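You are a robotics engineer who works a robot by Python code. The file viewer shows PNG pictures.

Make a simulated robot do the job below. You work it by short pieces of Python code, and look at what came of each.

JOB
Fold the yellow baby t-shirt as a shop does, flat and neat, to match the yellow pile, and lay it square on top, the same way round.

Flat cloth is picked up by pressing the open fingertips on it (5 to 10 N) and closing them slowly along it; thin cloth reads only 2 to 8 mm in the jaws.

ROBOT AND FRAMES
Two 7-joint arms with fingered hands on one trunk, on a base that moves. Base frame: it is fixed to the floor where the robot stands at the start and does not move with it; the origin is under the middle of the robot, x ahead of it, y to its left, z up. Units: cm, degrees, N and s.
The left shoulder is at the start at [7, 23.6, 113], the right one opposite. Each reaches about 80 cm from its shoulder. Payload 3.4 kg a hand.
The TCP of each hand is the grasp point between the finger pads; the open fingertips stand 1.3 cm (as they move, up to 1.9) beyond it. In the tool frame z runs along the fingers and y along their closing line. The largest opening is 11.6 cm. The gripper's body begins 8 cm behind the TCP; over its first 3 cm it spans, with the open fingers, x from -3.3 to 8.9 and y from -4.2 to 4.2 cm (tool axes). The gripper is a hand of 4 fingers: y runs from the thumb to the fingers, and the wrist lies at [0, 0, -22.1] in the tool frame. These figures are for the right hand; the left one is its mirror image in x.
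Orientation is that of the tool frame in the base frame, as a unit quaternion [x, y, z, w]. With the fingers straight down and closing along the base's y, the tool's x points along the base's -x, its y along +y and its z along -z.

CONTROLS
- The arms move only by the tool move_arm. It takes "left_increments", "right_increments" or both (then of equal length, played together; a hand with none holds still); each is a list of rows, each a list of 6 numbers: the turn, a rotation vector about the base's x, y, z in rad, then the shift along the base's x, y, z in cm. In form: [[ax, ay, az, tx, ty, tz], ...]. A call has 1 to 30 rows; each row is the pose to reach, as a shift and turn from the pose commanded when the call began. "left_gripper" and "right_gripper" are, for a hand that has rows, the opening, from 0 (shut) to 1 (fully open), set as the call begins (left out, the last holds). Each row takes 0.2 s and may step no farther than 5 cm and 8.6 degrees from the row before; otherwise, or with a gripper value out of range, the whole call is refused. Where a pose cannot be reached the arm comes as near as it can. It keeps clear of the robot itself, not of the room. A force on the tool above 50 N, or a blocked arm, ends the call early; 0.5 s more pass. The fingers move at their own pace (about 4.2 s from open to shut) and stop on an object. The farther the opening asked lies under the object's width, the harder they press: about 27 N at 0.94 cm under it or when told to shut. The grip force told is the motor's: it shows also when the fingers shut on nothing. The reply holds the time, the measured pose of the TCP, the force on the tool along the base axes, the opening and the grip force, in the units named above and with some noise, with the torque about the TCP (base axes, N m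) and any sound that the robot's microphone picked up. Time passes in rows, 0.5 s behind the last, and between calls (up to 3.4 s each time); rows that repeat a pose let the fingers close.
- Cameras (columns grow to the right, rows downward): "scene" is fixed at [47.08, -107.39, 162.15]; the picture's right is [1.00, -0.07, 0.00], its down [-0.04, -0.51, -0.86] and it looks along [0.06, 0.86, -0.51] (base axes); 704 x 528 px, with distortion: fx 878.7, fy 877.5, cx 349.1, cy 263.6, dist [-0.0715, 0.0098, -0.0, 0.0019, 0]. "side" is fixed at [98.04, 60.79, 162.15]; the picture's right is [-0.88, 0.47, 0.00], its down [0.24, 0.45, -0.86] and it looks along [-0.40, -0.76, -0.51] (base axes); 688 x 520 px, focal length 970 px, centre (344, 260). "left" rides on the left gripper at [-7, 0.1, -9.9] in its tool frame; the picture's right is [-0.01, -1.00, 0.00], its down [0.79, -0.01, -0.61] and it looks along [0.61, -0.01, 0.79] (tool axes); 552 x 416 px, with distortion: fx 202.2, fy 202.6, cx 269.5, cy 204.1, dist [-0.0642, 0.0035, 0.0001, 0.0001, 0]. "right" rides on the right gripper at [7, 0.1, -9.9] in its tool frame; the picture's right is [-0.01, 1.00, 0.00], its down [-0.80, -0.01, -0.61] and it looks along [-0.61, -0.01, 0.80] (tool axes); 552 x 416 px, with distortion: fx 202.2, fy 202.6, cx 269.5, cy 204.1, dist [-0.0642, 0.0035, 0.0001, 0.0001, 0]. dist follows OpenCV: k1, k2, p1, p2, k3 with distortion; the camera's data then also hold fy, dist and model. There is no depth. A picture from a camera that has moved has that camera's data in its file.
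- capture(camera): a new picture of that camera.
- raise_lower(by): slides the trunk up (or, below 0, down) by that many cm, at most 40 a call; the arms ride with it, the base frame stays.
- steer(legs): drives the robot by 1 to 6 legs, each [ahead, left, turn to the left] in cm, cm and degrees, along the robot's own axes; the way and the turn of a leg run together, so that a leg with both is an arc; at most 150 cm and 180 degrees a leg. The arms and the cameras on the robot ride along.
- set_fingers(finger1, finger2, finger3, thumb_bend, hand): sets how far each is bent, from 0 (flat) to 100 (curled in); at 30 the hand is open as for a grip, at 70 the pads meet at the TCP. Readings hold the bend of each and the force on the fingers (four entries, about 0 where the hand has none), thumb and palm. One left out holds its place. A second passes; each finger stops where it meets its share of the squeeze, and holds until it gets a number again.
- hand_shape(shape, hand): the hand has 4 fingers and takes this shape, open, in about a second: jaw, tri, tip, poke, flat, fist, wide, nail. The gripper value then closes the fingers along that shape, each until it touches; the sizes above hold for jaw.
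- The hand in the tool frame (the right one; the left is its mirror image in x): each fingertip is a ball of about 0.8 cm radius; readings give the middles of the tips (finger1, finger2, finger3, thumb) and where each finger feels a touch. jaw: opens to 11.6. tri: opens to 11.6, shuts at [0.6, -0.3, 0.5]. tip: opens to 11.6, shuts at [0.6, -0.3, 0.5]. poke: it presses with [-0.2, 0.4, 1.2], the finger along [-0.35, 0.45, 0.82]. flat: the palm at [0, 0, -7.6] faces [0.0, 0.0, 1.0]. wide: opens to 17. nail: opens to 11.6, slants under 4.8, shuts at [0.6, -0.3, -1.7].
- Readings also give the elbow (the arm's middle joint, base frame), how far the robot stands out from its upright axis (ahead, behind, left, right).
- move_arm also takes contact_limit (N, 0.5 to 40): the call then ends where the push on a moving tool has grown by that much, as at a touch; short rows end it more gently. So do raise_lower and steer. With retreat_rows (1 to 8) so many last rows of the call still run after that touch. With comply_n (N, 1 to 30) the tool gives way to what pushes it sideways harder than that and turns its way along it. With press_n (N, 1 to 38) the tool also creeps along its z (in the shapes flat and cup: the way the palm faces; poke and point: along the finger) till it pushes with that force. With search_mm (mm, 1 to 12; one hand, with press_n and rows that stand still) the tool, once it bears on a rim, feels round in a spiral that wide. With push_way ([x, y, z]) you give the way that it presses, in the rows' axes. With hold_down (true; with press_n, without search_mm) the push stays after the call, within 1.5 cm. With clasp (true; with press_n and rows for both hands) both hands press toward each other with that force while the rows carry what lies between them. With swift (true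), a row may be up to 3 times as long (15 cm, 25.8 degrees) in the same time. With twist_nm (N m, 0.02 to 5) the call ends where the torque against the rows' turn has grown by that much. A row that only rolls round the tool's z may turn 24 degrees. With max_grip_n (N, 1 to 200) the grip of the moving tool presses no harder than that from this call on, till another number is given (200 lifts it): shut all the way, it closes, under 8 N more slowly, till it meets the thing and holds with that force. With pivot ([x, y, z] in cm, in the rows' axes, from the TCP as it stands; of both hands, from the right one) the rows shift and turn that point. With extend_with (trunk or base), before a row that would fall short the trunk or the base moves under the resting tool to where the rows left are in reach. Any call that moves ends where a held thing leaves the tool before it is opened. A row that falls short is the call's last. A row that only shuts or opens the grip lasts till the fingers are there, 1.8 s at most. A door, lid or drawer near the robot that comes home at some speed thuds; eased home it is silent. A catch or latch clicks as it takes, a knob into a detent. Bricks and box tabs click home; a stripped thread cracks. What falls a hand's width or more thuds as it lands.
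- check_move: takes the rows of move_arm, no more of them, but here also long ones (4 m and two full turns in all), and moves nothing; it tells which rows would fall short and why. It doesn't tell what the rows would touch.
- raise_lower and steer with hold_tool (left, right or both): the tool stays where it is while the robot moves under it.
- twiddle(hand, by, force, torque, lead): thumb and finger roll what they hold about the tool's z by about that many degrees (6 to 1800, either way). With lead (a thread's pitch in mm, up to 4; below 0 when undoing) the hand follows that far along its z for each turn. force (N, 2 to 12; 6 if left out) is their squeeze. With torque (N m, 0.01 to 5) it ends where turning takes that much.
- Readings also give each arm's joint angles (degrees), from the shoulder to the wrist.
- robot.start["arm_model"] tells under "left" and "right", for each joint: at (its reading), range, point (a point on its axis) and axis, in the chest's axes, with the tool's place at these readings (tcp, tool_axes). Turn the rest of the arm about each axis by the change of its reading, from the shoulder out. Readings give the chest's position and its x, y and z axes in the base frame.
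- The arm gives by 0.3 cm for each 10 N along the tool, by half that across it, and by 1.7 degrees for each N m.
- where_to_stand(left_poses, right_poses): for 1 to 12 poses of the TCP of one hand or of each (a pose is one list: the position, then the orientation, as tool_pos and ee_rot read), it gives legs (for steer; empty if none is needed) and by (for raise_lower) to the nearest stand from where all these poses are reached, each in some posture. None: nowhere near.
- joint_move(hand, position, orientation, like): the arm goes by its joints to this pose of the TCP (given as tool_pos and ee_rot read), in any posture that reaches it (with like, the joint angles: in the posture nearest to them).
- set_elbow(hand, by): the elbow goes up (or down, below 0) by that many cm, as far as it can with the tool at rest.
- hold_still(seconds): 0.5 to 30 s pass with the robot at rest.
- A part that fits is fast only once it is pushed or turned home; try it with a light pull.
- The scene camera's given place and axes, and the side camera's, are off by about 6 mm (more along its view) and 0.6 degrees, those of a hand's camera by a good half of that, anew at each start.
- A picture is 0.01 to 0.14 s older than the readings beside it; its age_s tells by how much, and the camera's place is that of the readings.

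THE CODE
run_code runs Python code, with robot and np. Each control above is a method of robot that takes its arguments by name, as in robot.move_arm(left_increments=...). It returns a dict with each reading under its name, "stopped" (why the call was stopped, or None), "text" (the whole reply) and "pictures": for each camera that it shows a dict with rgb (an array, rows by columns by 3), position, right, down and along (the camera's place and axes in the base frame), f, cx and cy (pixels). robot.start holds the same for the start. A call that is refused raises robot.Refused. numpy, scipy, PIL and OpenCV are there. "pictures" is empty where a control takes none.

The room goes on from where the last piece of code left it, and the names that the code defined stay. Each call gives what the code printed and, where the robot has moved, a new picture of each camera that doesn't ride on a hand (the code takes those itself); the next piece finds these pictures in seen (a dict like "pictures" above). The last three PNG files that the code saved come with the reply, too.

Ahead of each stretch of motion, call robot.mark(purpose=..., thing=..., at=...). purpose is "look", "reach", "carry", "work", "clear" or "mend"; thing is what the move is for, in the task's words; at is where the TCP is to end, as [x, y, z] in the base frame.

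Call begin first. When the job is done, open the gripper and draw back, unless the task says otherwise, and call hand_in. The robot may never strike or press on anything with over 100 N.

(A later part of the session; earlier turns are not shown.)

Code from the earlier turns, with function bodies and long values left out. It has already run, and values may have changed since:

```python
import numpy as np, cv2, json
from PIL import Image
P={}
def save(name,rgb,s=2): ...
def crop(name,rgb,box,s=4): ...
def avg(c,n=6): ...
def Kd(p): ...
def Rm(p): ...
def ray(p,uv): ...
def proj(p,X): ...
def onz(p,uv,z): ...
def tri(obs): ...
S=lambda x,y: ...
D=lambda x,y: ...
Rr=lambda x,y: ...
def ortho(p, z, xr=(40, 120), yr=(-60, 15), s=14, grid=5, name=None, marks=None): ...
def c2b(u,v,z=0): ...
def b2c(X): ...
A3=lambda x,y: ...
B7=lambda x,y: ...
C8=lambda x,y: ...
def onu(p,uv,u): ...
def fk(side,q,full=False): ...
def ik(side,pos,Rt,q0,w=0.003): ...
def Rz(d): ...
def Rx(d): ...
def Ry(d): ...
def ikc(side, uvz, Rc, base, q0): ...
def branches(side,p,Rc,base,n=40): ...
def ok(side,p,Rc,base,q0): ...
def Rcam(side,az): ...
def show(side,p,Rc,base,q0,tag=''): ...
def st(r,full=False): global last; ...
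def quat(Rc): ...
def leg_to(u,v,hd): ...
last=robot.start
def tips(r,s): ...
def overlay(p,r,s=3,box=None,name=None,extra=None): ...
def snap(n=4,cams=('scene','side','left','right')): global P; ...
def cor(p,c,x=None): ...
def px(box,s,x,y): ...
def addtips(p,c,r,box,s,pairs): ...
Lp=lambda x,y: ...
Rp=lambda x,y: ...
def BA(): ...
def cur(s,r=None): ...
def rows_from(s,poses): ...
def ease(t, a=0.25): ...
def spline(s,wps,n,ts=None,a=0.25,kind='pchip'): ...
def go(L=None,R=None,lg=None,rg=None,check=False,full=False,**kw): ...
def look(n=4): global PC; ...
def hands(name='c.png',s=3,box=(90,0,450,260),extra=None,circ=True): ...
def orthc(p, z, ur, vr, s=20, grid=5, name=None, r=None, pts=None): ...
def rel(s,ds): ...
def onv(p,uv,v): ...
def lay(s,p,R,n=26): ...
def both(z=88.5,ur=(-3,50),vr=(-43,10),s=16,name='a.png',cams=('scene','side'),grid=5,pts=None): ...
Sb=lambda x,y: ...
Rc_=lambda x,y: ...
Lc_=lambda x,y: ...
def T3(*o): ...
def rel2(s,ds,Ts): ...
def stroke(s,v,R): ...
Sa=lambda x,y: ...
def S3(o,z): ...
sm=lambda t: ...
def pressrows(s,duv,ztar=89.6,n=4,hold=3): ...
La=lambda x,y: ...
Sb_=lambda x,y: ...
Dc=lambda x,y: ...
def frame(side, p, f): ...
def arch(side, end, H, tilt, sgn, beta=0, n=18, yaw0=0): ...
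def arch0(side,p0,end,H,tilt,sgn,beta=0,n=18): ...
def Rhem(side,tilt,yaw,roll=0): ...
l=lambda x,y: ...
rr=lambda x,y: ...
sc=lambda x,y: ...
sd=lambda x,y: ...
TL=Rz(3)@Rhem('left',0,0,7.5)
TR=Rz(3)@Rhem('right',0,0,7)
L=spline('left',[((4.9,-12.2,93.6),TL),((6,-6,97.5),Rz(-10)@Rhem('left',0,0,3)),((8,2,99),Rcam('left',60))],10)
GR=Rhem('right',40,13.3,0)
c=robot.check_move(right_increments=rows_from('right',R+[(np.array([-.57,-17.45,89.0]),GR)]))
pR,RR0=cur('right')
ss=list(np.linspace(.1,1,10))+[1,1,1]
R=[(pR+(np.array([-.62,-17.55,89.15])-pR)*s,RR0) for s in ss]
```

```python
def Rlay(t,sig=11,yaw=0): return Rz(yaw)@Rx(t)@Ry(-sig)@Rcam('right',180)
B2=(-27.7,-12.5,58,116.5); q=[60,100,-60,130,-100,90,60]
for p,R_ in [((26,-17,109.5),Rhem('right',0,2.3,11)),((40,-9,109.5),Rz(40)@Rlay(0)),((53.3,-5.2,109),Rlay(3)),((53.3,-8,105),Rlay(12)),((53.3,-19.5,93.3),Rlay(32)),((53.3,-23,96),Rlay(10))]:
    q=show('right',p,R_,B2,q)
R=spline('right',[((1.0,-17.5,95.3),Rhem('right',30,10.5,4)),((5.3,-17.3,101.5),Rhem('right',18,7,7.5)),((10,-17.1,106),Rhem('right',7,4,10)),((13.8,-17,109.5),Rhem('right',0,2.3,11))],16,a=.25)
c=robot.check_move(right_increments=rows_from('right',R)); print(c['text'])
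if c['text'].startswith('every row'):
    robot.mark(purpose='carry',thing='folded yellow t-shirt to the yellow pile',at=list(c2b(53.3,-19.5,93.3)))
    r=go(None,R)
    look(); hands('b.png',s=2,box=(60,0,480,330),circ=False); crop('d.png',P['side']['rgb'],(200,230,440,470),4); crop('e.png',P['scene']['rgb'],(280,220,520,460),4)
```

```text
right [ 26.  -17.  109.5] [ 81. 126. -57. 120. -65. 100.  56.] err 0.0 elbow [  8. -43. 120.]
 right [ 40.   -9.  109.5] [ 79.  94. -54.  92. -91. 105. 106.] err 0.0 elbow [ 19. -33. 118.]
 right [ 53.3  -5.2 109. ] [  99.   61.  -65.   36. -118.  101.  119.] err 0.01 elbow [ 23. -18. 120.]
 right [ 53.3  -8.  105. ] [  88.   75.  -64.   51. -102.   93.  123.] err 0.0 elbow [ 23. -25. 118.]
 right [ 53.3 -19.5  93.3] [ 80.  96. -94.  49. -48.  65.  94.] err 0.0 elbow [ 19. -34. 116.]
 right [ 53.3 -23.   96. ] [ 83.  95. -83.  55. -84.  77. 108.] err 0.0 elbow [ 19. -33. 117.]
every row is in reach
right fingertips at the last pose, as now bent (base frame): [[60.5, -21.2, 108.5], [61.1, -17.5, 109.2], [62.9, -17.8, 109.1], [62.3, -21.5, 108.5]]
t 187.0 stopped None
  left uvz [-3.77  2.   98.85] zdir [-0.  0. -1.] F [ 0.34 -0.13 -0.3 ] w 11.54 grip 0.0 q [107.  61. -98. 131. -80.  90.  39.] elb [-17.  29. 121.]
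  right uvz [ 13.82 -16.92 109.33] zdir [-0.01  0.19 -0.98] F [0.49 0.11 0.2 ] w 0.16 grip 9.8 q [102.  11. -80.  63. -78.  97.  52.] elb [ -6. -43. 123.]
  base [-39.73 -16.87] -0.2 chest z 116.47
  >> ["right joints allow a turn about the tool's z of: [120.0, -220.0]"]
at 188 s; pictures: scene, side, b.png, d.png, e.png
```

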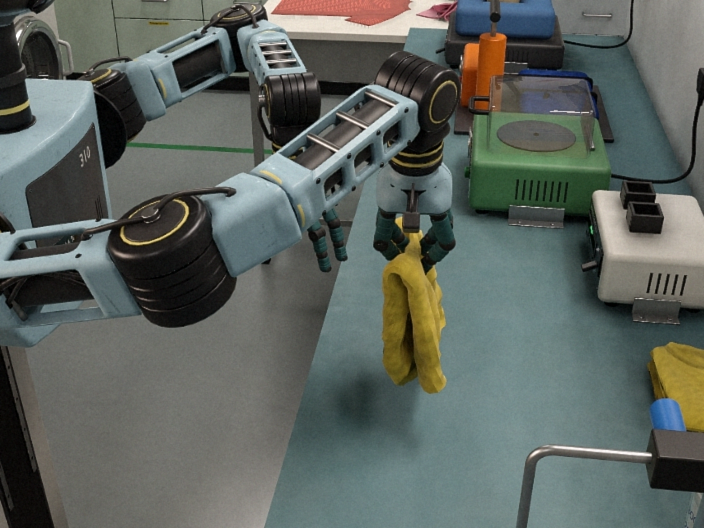

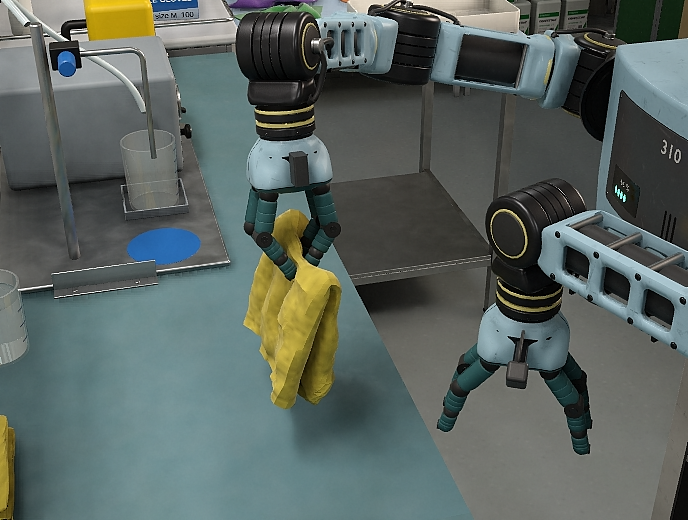

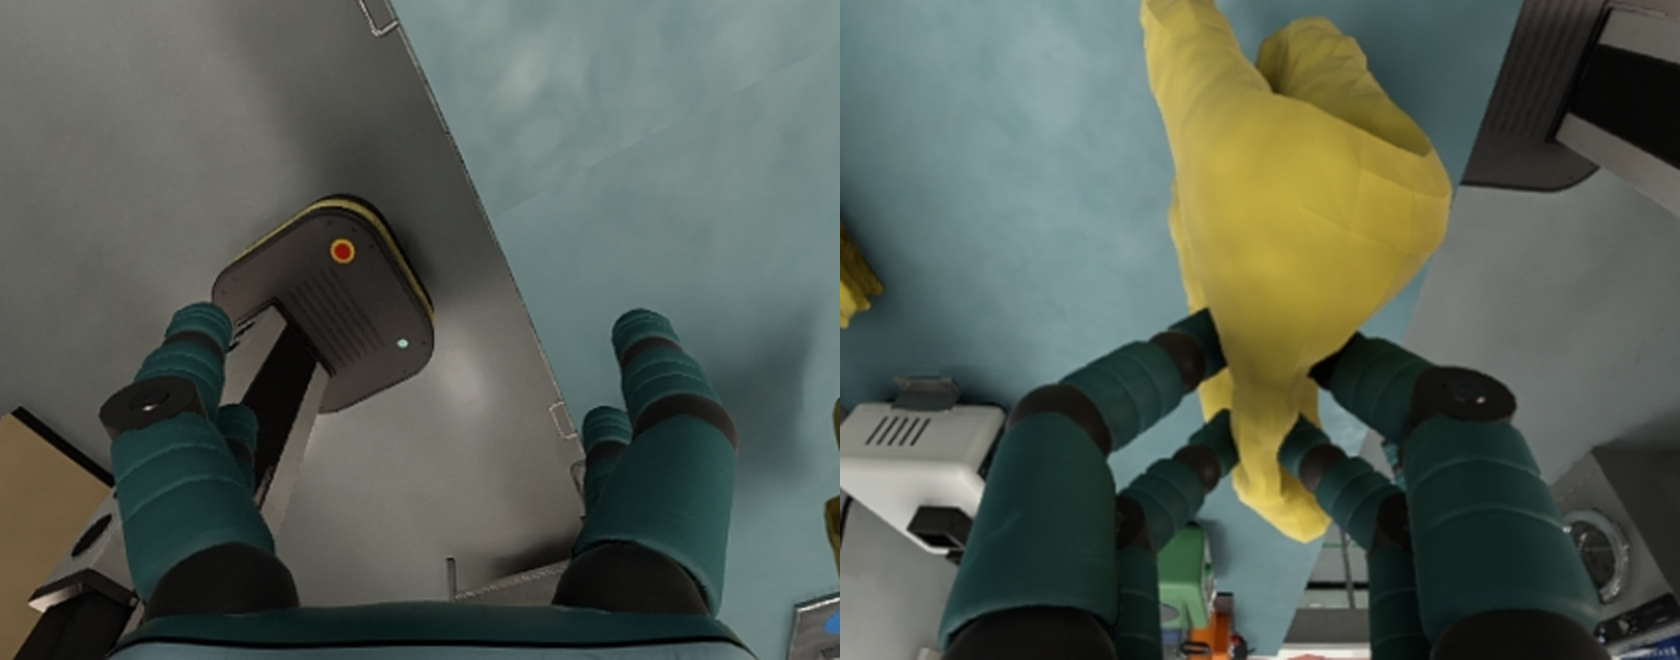

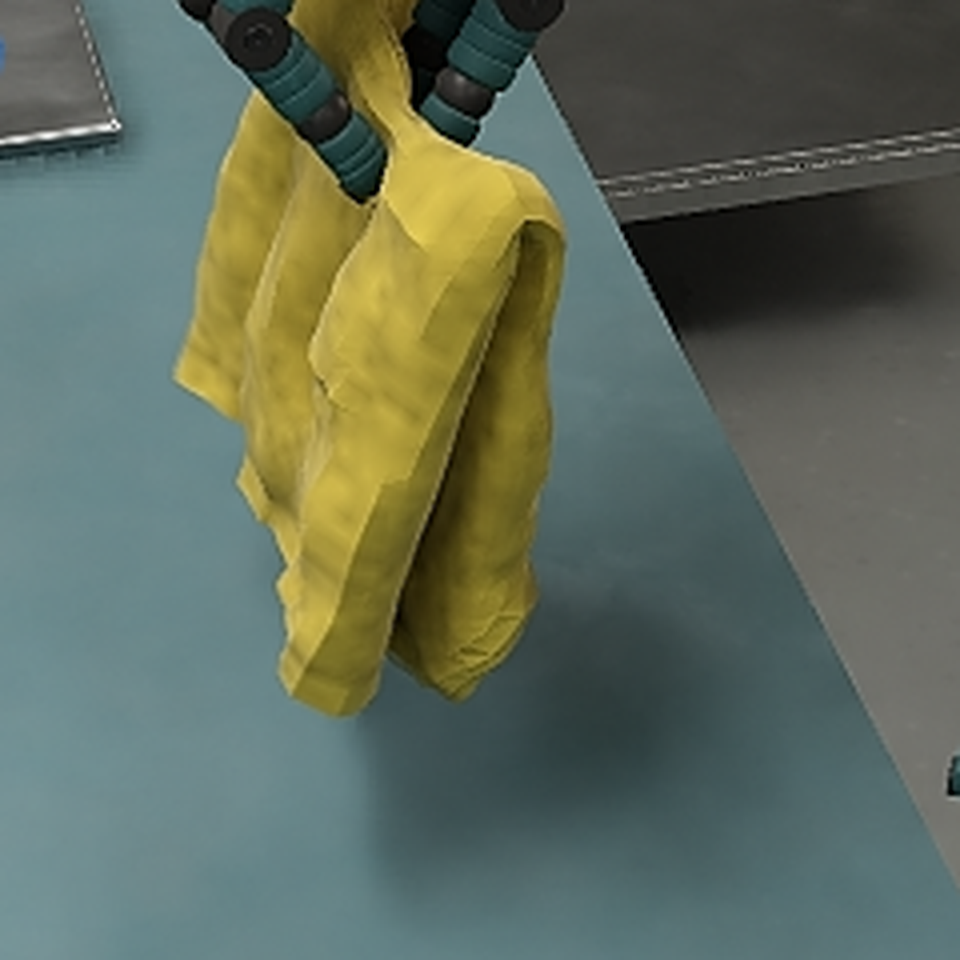

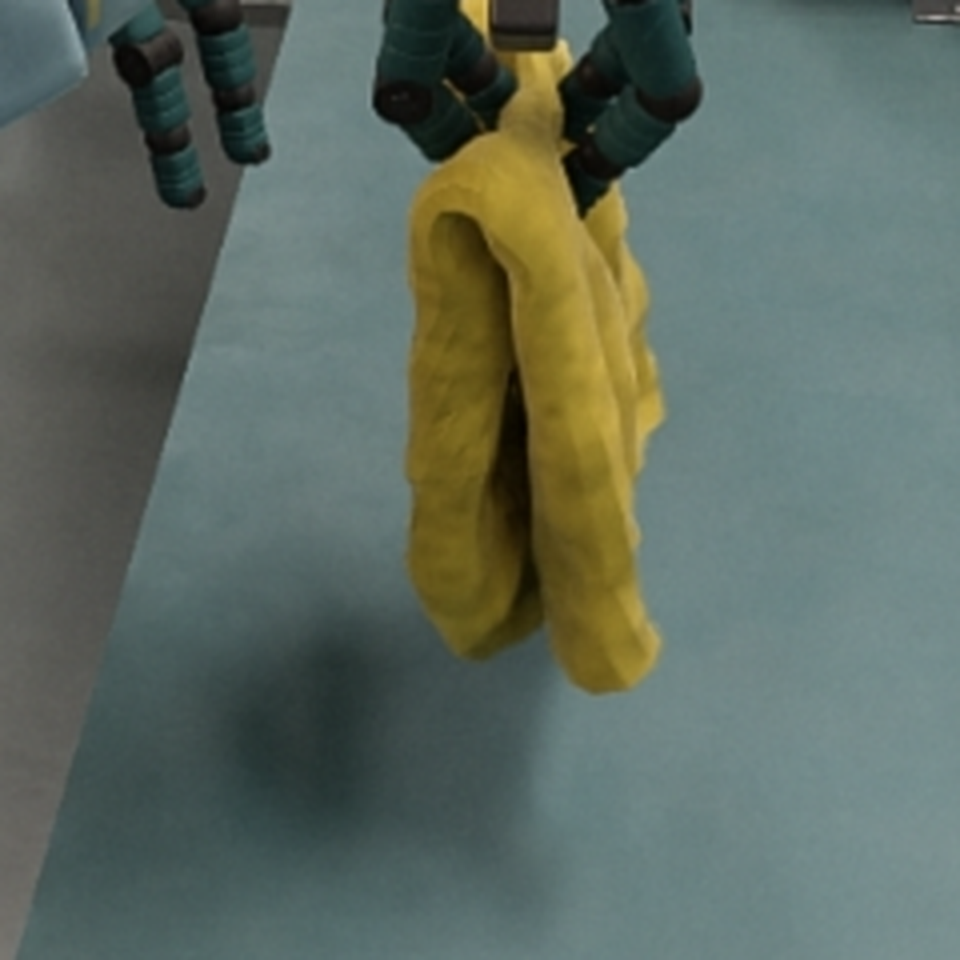

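```python
sc=lambda x,y:(PC['scene'],px((280,220,520,460),4,x,y)); sd=lambda x,y:(PC['side'],px((200,230,440,470),4,x,y))
print('hem right outer',T3(sc(658,655),sd(176,377)))
print('hem left outer',T3(sc(663,415),sd(282,675)))
print('hem right edge on plane', [S3(sc(605,692),z) for z in (94,95,96)])
print('hem left edge on plane', [S3(sd(340,715),z) for z in (94,95,96)])
print('shoulder right', [S3(sc(475,658),z) for z in (94,95,96)])
print('shoulder left', [S3(sd(452,700),z) for z in (94,95,96)])
print('fold right', [S3(sc(450,210),z) for z in (108,109,110)])
print('fold left', [S3(sd(535,220),z) for z in (108,109,110)])
Image.fromarray(np.hstack([orthc(PC[c],91,(42,64),(-28,2),30,2) for c in ('scene','side')])).save('a.png')
```

```text
hem right outer (array([ 18.71, -24.64,  96.62]), [0.06, 0.06])
hem left outer (array([ 18.33, -11.2 ,  95.83]), [0.05, 0.05])
hem right edge on plane [array([ 17.14, -23.34,  94.  ]), array([ 17.16, -24.55,  95.  ]), array([ 17.19, -25.77,  96.  ])]
hem left edge on plane [array([ 16.83, -11.33,  94.  ]), array([ 17.05, -10.14,  95.  ]), array([17.28, -8.94, 96.  ])]
shoulder right [array([ 13.12, -22.23,  94.  ]), array([ 13.2 , -23.46,  95.  ]), array([ 13.28, -24.69,  96.  ])]
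shoulder left [array([ 13.76, -11.13,  94.  ]), array([14.03, -9.94, 95.  ]), array([14.3 , -8.75, 96.  ])]
fold right [array([ 11.75, -19.  , 108.  ]), array([ 11.88, -20.62, 109.  ]), array([ 12.  , -22.23, 110.  ])]
fold left [array([ 10.86, -12.72, 108.  ]), array([ 11.26, -11.19, 109.  ]), array([ 11.65,  -9.66, 110.  ])]
at 188 s; pictures: a.png
```

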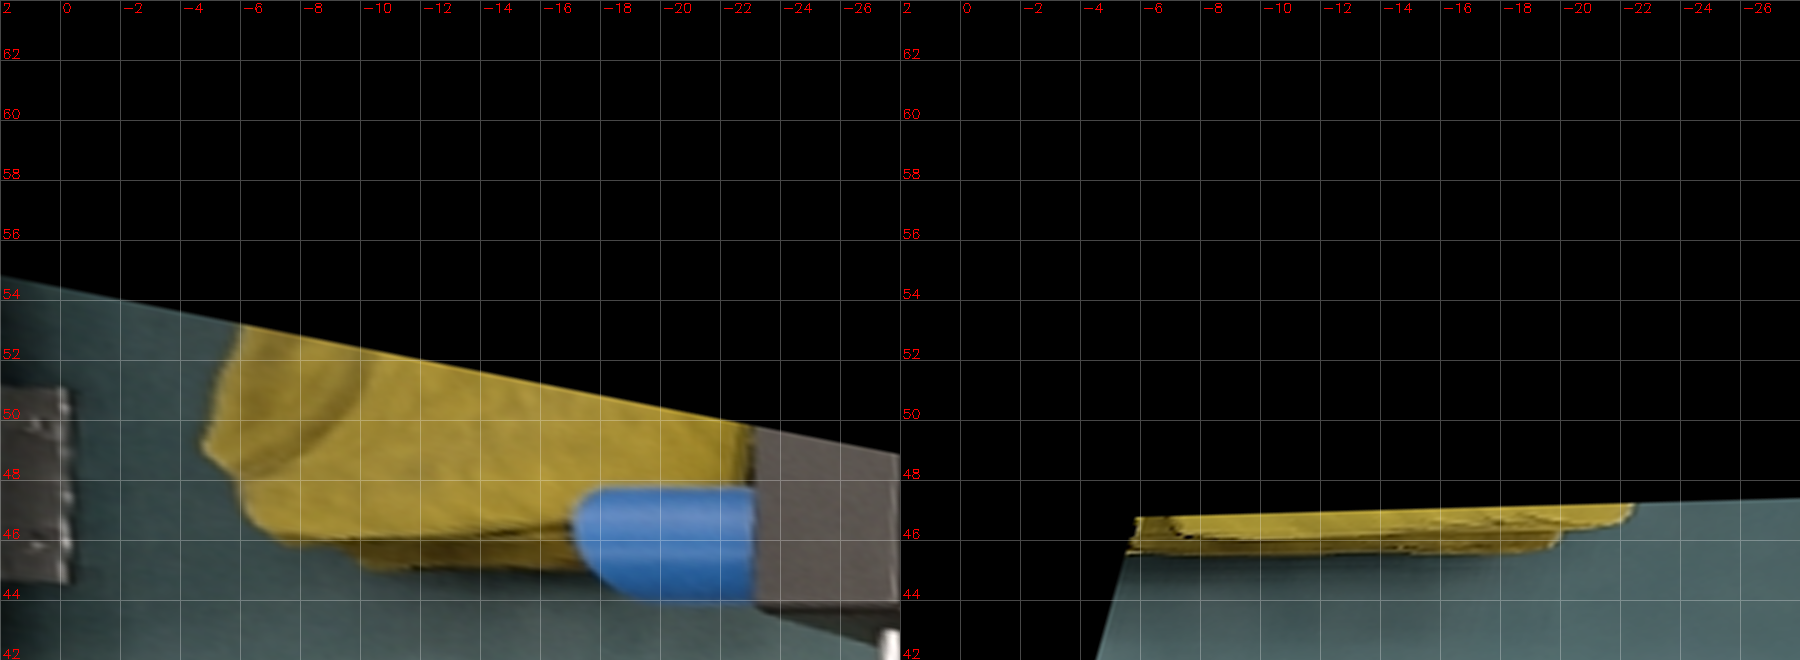

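```python
r=st(robot.steer(legs=[leg_to(-28.6,-12.5,8)]))
r=st(robot.steer(legs=[leg_to(-27.7,-12.5,58)],hold_tool='right'))
print([l for l in r['text'].split('\n') if not l.startswith(('left_','right_'))])
look(); hands('b.png',s=2,box=(0,0,552,416),circ=False)
```

```text
t 189.6 stopped None
  left uvz [ 4.15 11.11 98.77] zdir [-0.  0. -1.] F [-0.2  -0.04 -0.2 ] w 11.54 grip 0.0 q [107.  61. -98. 131. -80.  90.  39.] elb [-13.  36. 121.]
  right uvz [ 24.24  -5.17 109.28] zdir [-0.04  0.18 -0.98] F [-0.13 -0.34  0.1 ] w 0.16 grip 10.5 q [102.  10. -80.  62. -78.  98.  52.] elb [  8. -34. 123.]
  base [-29.03 -12.95] 7.8 chest z 116.47
t 197.0 stopped None
  left uvz [-24.21  28.1   98.88] zdir [-0.  0. -1.] F [0.28 0.57 0.1 ] w 11.54 grip 0.0 q [107.  61. -98. 131. -80.  90.  39.] elb [-55.  31. 121.]
  right uvz [ 24.22  -5.79 109.3 ] zdir [-0.04  0.19 -0.98] F [-0.21  0.47  0.8 ] w 0.16 grip 10.0 q [100. 101. -70. 121. -71. 106.  72.] elb [ 18. -36. 117.]
  base [-27.91 -11.77] 57.3 chest z 116.47
['clock: 197.0', 'trunk travel left (down, up): [-67.1, 26.9]', 'robot x, y, heading: [21.75, -5.45, 44.8]', 'stands out: [44.0, 26.0, 52.0, 57.0]', 'chest position: [22.2, -5.93, 116.47]', 'chest axes: [[0.7068, 0.7074, -0.0018], [-0.7074, 0.7068, 0.0006], [0.0017, 0.0008, 1.0]]']
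at 198 s; pictures: scene, side
```

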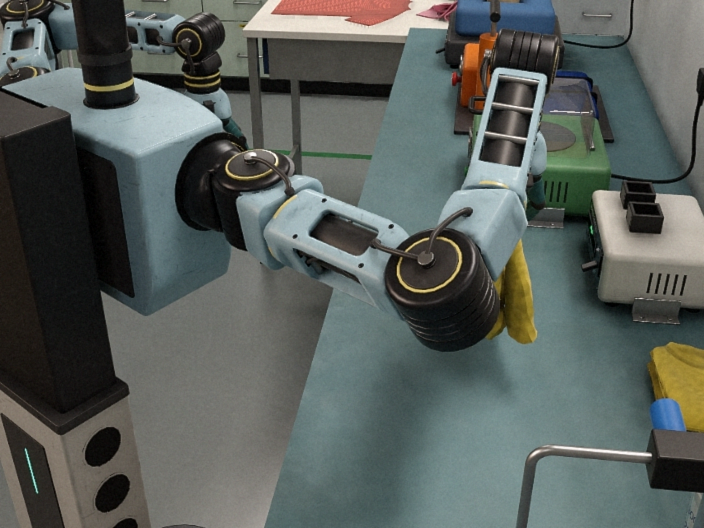

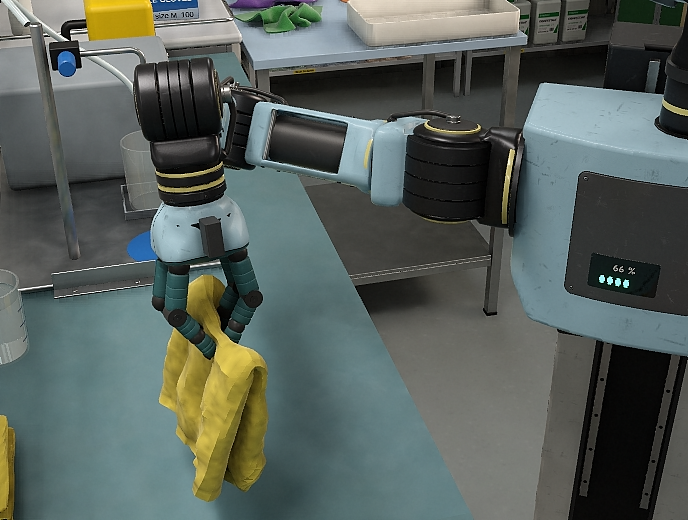

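```python
R=spline('right',[((39,-5,109.3),Rz(42)@Rlay(2,12)),((53.2,-2.6,108.0),Rlay(13,12))],22,ts=[0,.5,1],a=.3)
Rl=R+[(np.array([53.2,-5,104]),Rlay(20,12)),(np.array([53.2,-13,100]),Rlay(27,12)),(np.array([53.2,-19.5,93.5]),Rlay(33,12))]
c=robot.check_move(right_increments=rows_from('right',Rl)); print(c['text'])
if c['text'].startswith('every row'):
    r=go(None,R)
    look(); Image.fromarray(cv2.resize(PC['right']['rgb'].astype(np.uint8),None,fx=2.5,fy=2.5,interpolation=cv2.INTER_CUBIC)).save('b.png')
    orthc(PC['right'],91,(40,66),(-30,4),30,2,name='a.png')
```

```text
every row is in reach
right fingertips at the last pose, as now bent (base frame): [[97.7, -29.0, 93.1], [101.2, -30.3, 93.7], [100.9, -31.7, 92.8], [97.3, -30.7, 92.2]]
t 204.1 stopped None
  left uvz [-24.17  28.06  98.89] zdir [-0.  0. -1.] F [ 0.09  0.53 -0.1 ] w 11.54 grip 0.1 q [107.  61. -98. 131. -80.  90.  39.] elb [-55.  31. 121.]
  right uvz [ 53.12  -2.52 108.01] zdir [ 0.21  0.22 -0.95] F [0.78 0.17 0.4 ] w 0.14 grip 9.8 q [  97.   69.  -71.   49. -102.   94.  128.] elb [ 23. -22. 119.]
  base [-27.91 -11.77] 57.3 chest z 116.55
  >> ["right joints allow a turn about the tool's z of: [40.0, -300.0]"]
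at 205 s; pictures: scene, side, b.png, a.png
```

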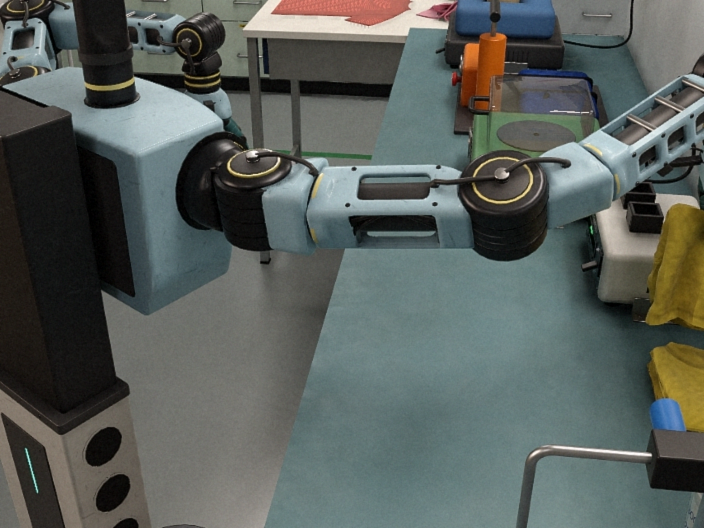

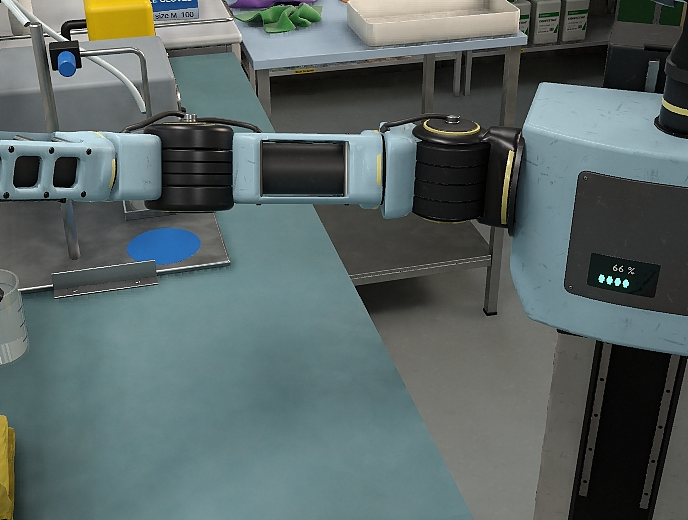

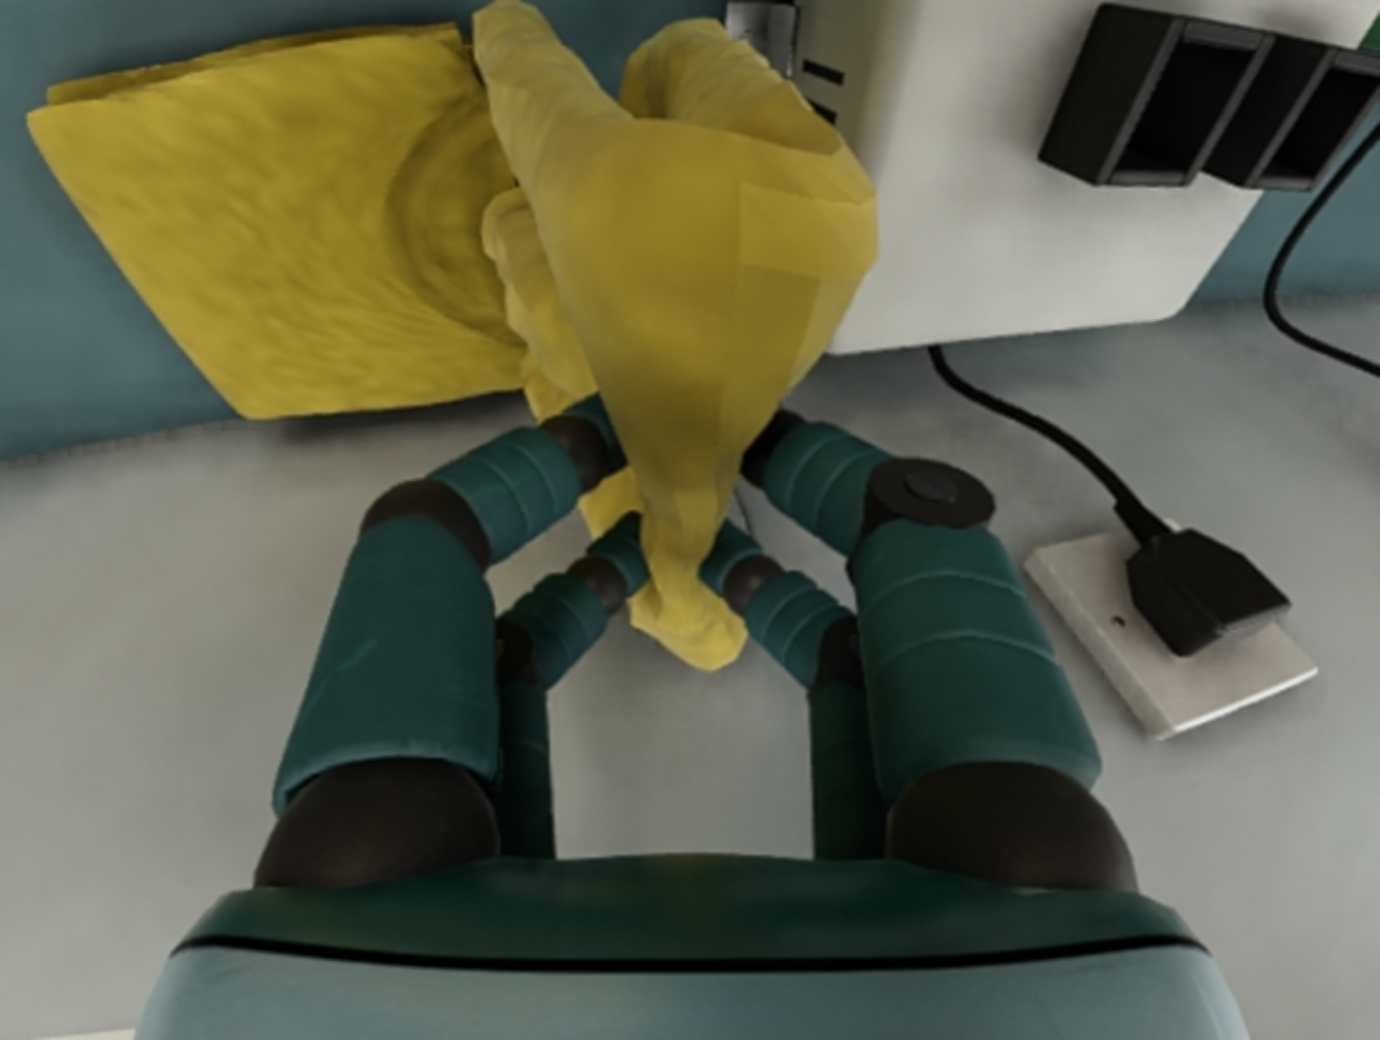

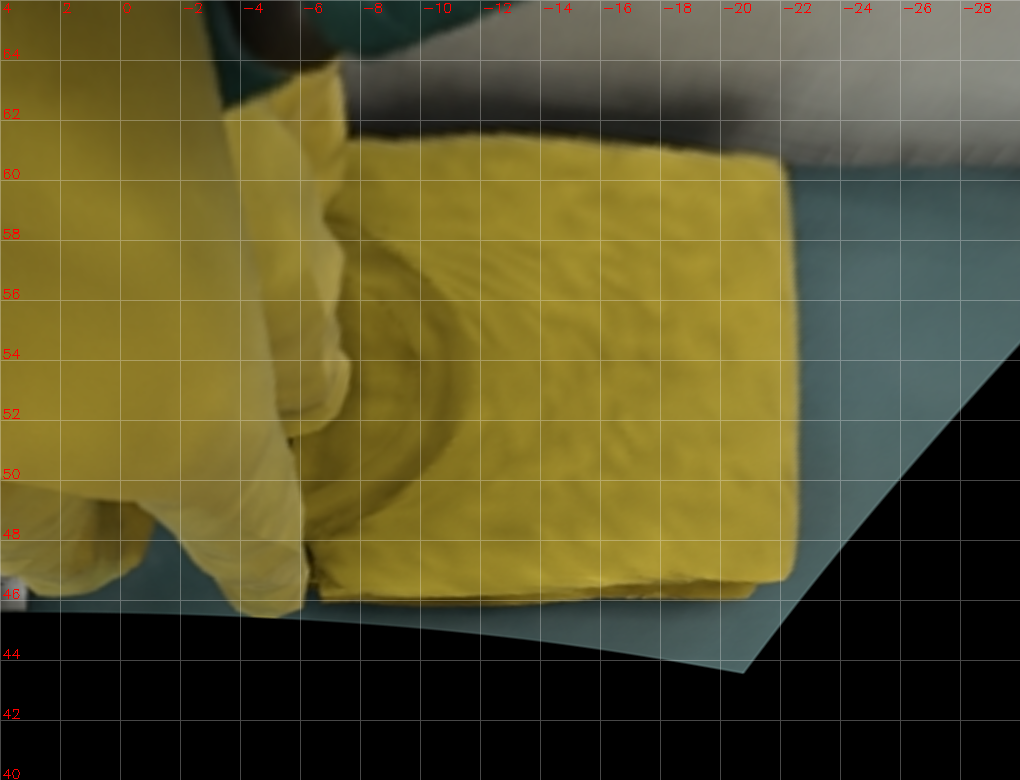

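```python
U0=53.6
wp=[(-0.9,106.2,11),(-0.9,104.3,10),(-3.5,103.9,11),(-7.2,103.4,16),(-11,102,22),(-14.7,99.7,28),(-17.6,96.9,33),(-19.2,94.7,37),(-19.6,93.8,38)]
R=spline('right',[((U0,v,z),Rlay(t,12)) for v,z,t in wp],26,a=.18)
c=robot.check_move(right_increments=rows_from('right',R)); print(c['text'])
if c['text'].startswith('every row'):
    r=go(None,R)
    look(); Image.fromarray(cv2.resize(PC['right']['rgb'].astype(np.uint8),None,fx=2.5,fy=2.5,interpolation=cv2.INTER_CUBIC)).save('b.png')
    crop('e.png',P['scene']['rgb'],(604,280,704,470),6); crop('d.png',P['side']['rgb'],(0,330,110,520),5)
```

```text
every row is in reach
right fingertips at the last pose, as now bent (base frame): [[98.1, -29.3, 93.6], [101.6, -30.7, 94.1], [101.4, -31.9, 93.0], [97.9, -30.8, 92.5]]
t 210.6 stopped None
  left uvz [-24.17  28.06  98.89] zdir [-0.  0. -1.] F [0.17 0.14 0.1 ] w 11.54 grip 0.1 q [107.  61. -98. 131. -80.  90.  39.] elb [-55.  31. 121.]
  right uvz [ 53.5  -19.63  93.86] zdir [ 0.2   0.6  -0.77] F [ 1.75 -0.02  2.2 ] w 0.16 grip 9.9 q [ 74.  98. -92.  50. -38.  64.  89.] elb [ 19. -35. 117.]
  base [-27.91 -11.77] 57.3 chest z 116.55
  >> ["right joints allow a turn about the tool's z of: [80.0, -260.0]"]
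at 211 s; pictures: scene, side, b.png, e.png, d.png
```

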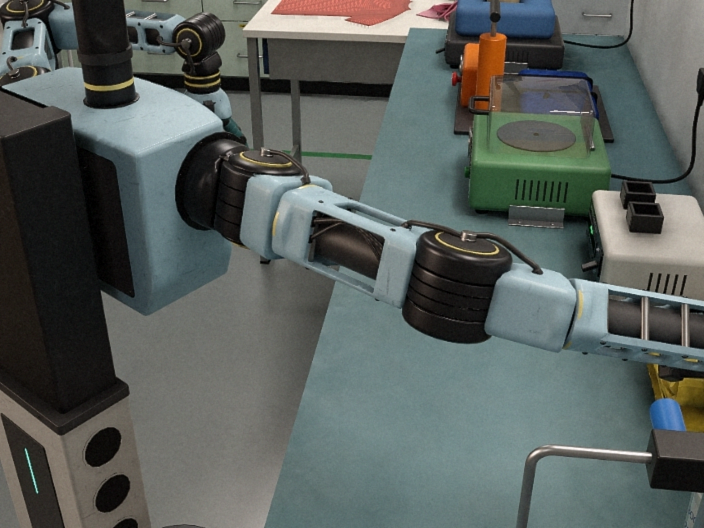

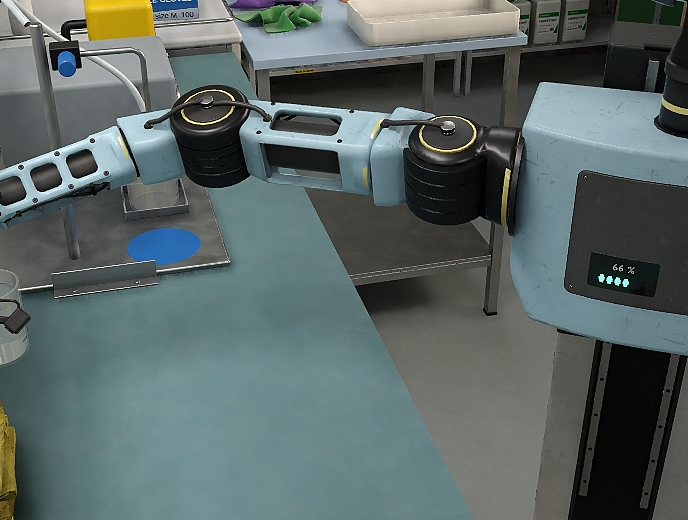

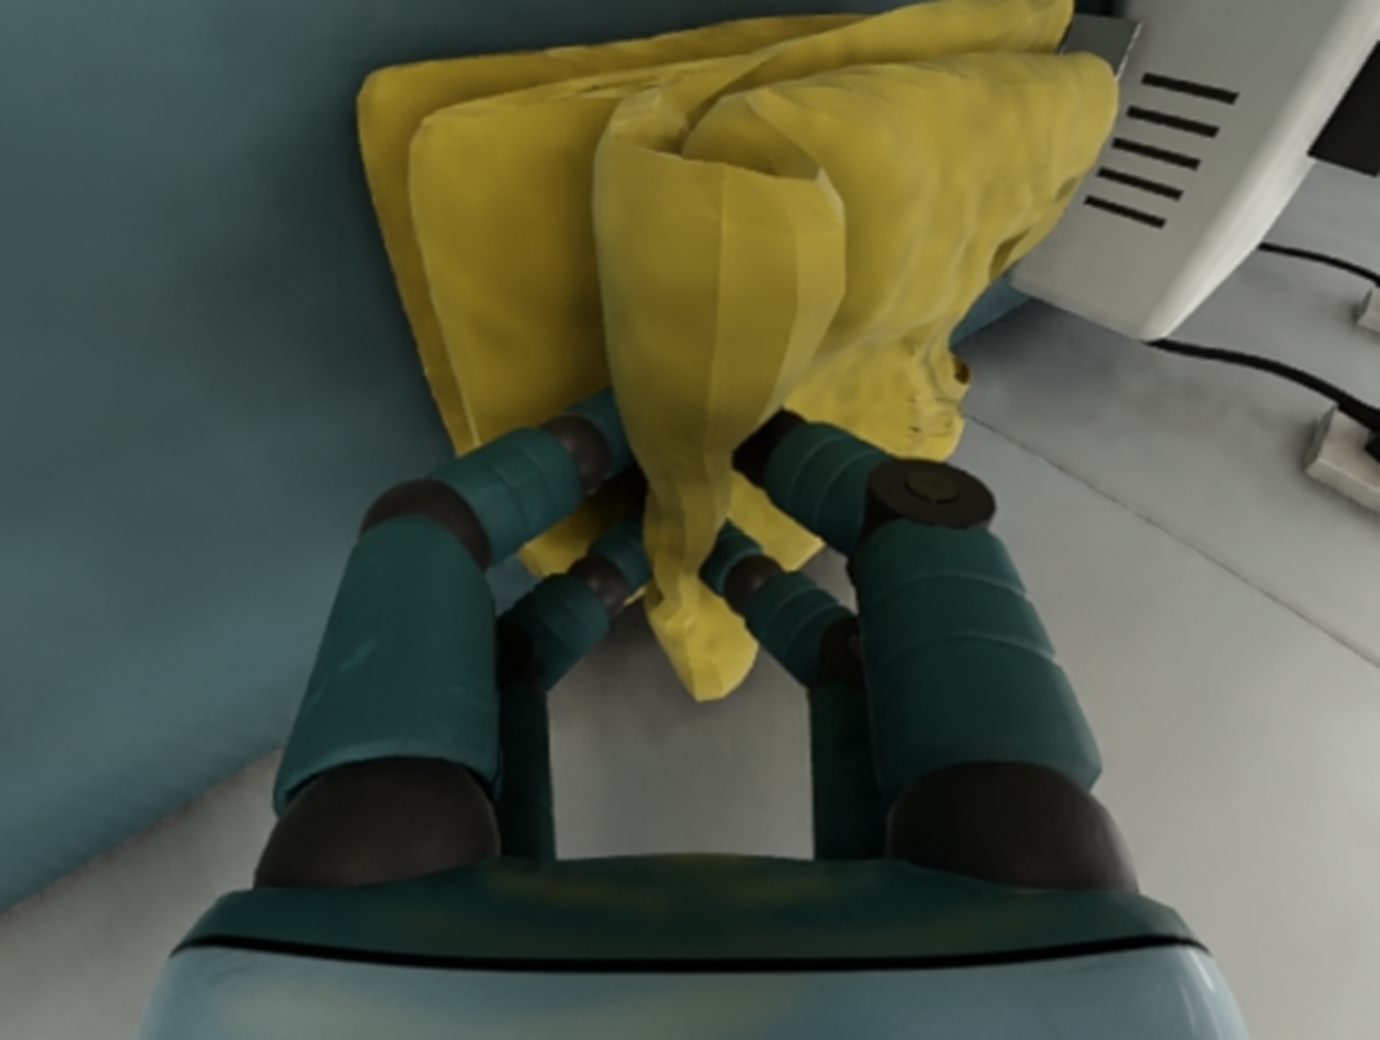

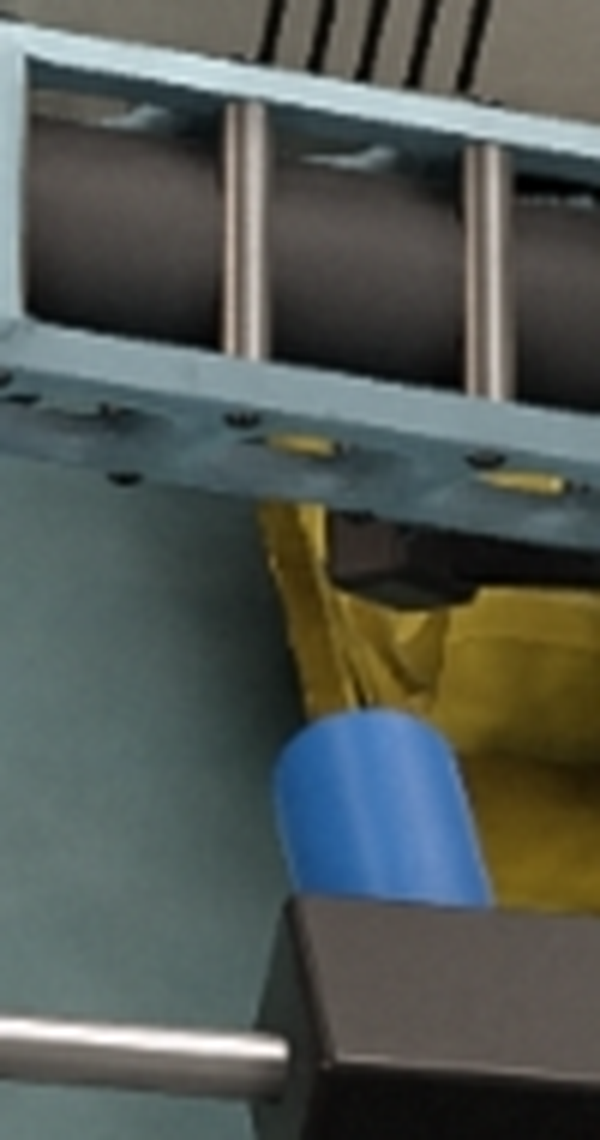

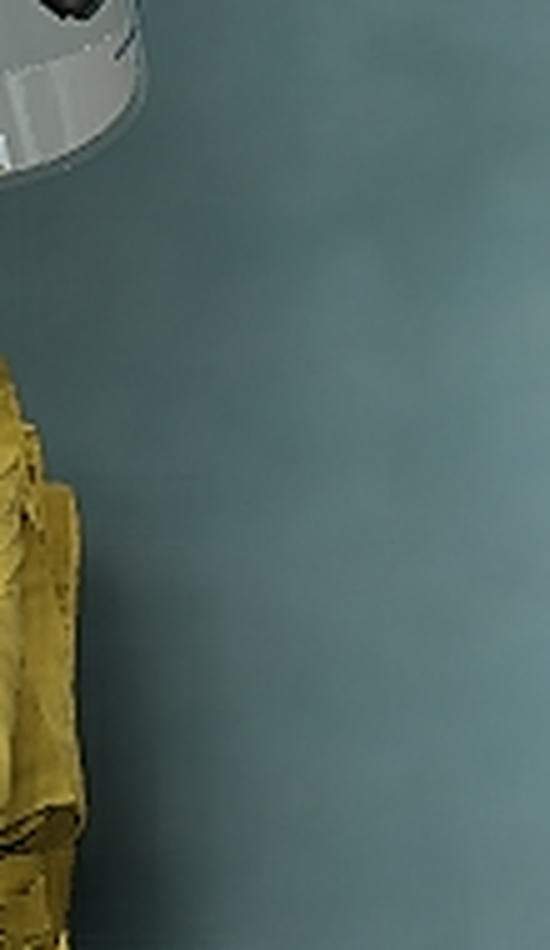

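```python
Image.fromarray(np.hstack([orthc(PC['right'],z,(42,64),(-26,2),26,2) for z in (91,93.3)])).save('a.png')
h=lambda x,y:(PC['right'],(x/2.5-.3,y/2.5-.3)); sd=lambda x,y:(PC['side'],px((0,330,110,520),5,x,y))
print('cam',b2c(PC['right']['position']))
print('hem near corner',T3(h(1070,5),sd(80,808)), [S3(h(1070,5),z).round(1) for z in (91,92,93)], [S3(sd(80,808),z).round(1) for z in (91,92,93)])
print('shoulder near',[S3(h(1112,70),z).round(1) for z in (92,93,94)])
print('collar far tip',[S3(h(967,372),z).round(1) for z in (92,93,94)])
print('shoulder far',[S3(h(950,458),z).round(1) for z in (92,93,94)])
print('pile top near fold corner',[S3(h(420,120),z).round(1) for z in (90.5,91)],'lower',[S3(h(365,75),z).round(1) for z in (88.7,89.3)])
print('fold near corner',[S3(h(720,165),z).round(1) for z in (94.5,95,96)],'far',[S3(h(705,698),z).round(1) for z in (94,95,96)])
print('side: pile near edge',[S3(sd(70,900),z).round(1) for z in (88.7,90.3)],[S3(sd(76,490),z).round(1) for z in (88.7,90.3)])
```

```text
cam [ 45.08 -24.51 100.01]
hem near corner (array([45.14, -7.14, 93.11]), [0.21, 0.21]) [array([45.4, -1.7, 91. ]), array([45.4, -4.3, 92. ]), array([45.4, -6.8, 93. ])] [array([45.3, -9.5, 91. ]), array([45.1, -8.4, 92. ]), array([45. , -7.2, 93. ])]
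shoulder near [array([47.1,  1.5, 92. ]), array([46.9, -1.8, 93. ]), array([46.6, -5. , 94. ])]
collar far tip [array([59.5,  0.4, 92. ]), array([57.7, -2.7, 93. ]), array([55.9, -5.8, 94. ])]
shoulder far [array([68.1,  4.9, 92. ]), array([65.3,  1.3, 93. ]), array([62.4, -2.4, 94. ])]
pile top near fold corner [array([ 46.6, -21.9,  90.5]), array([ 46.5, -22.1,  91. ])] lower [array([ 46.1, -22.1,  88.7]), array([ 46.1, -22.3,  89.3])]
fold near corner [array([ 46.9, -19.5,  94.5]), array([ 46.8, -19.9,  95. ]), array([ 46.4, -20.9,  96. ])] far [array([ 68.1, -18.3,  94. ]), array([ 64.2, -19.4,  95. ]), array([ 60.4, -20.4,  96. ])]
side: pile near edge [array([45.9, -9.3, 88.7]), array([45.6, -7.6, 90.3])] [array([ 46. , -22.6,  88.7]), array([ 45.7, -20.6,  90.3])]
at 211 s; pictures: a.png
```

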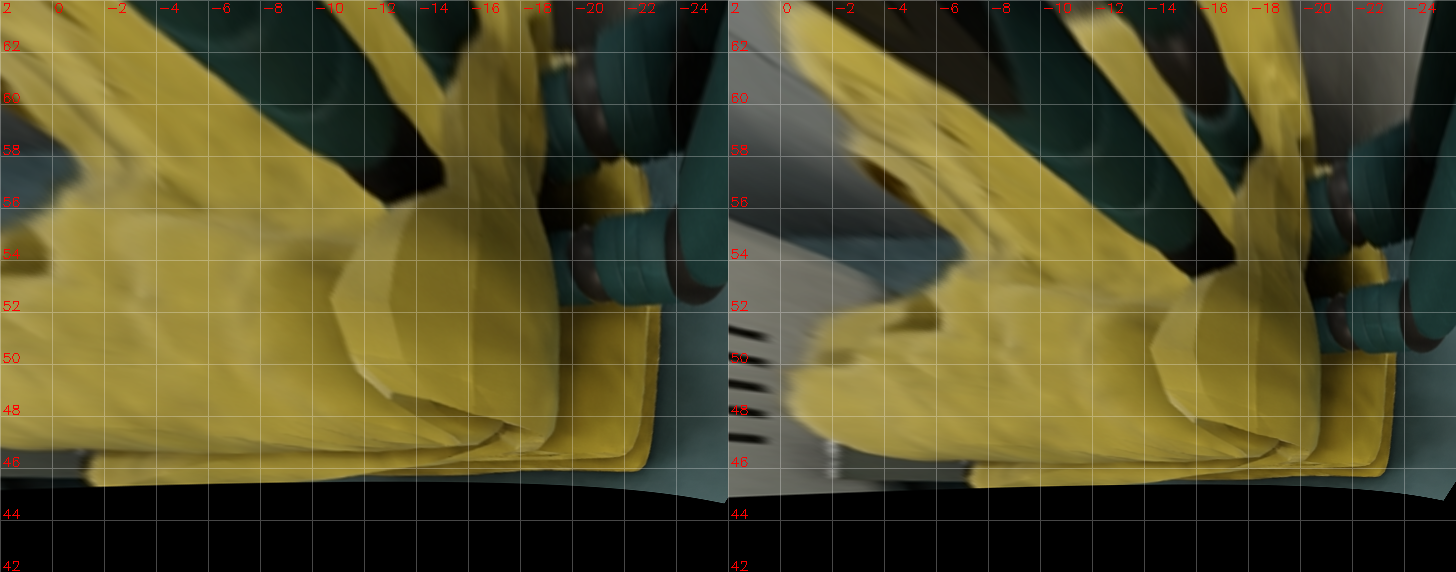

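```python
pR,RR0=cur('right')
d=[(-.15,.1,38),(-.35,.25,38),(-.6,.4,38),(-.9,.55,37),(-1.3,.7,36),(-1.9,.8,34),(-2.6,.9,31),(-3.2,1.3,27),(-3.5,2.3,22),(-3.2,3.8,17),(-2.2,5.5,12),(-.5,7.2,7),(1.5,8.5,3),(3.2,9.2,1),(4,9.5,0)]
R=[(pR+np.array([0.05,a,b]),Rlay(t,12)) for a,b,t in d]
c=robot.check_move(right_increments=rows_from('right',R)); print(c['text'])
if c['text'].startswith('every row'):
    robot.mark(purpose='clear',thing='folded yellow t-shirt on the pile',at=list(c2b(53.5,-15.6,103.4)))
    r=go(None,R,rg=.45)
    look(); Image.fromarray(cv2.resize(PC['right']['rgb'].astype(np.uint8),None,fx=2.5,fy=2.5,interpolation=cv2.INTER_CUBIC)).save('b.png')
    crop('e.png',P['scene']['rgb'],(604,280,704,470),6)
    Image.fromarray(np.hstack([orthc(PC['right'],z,(42,64),(-26,0),28,2) for z in (91,94)])).save('a.png')
```

```text
every row is in reach
right fingertips at the last pose, as now bent (base frame): [[99.0, -25.8, 102.3], [102.6, -26.7, 103.1], [102.2, -28.3, 103.1], [98.6, -27.6, 102.5]]
t 214.2 stopped None
  left uvz [-24.17  28.06  98.89] zdir [-0.  0. -1.] F [ 0.11  0.43 -0.2 ] w 11.54 grip 0.0 q [107.  61. -98. 131. -80.  90.  39.] elb [-55.  31. 121.]
  right uvz [ 53.59 -15.64 103.34] zdir [ 0.21  0.   -0.98] F [ 1.15 -0.56  0.6 ] w 5.18 grip 0.1 q [  78.   82.  -56.   58. -109.   96.  119.] elb [ 22. -28. 117.]
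  base [-27.91 -11.77] 57.3 chest z 116.55
  >> ["right joints allow a turn about the tool's z of: [50.0, -290.0]"]
at 214 s; pictures: scene, side, b.png, e.png, a.png
```

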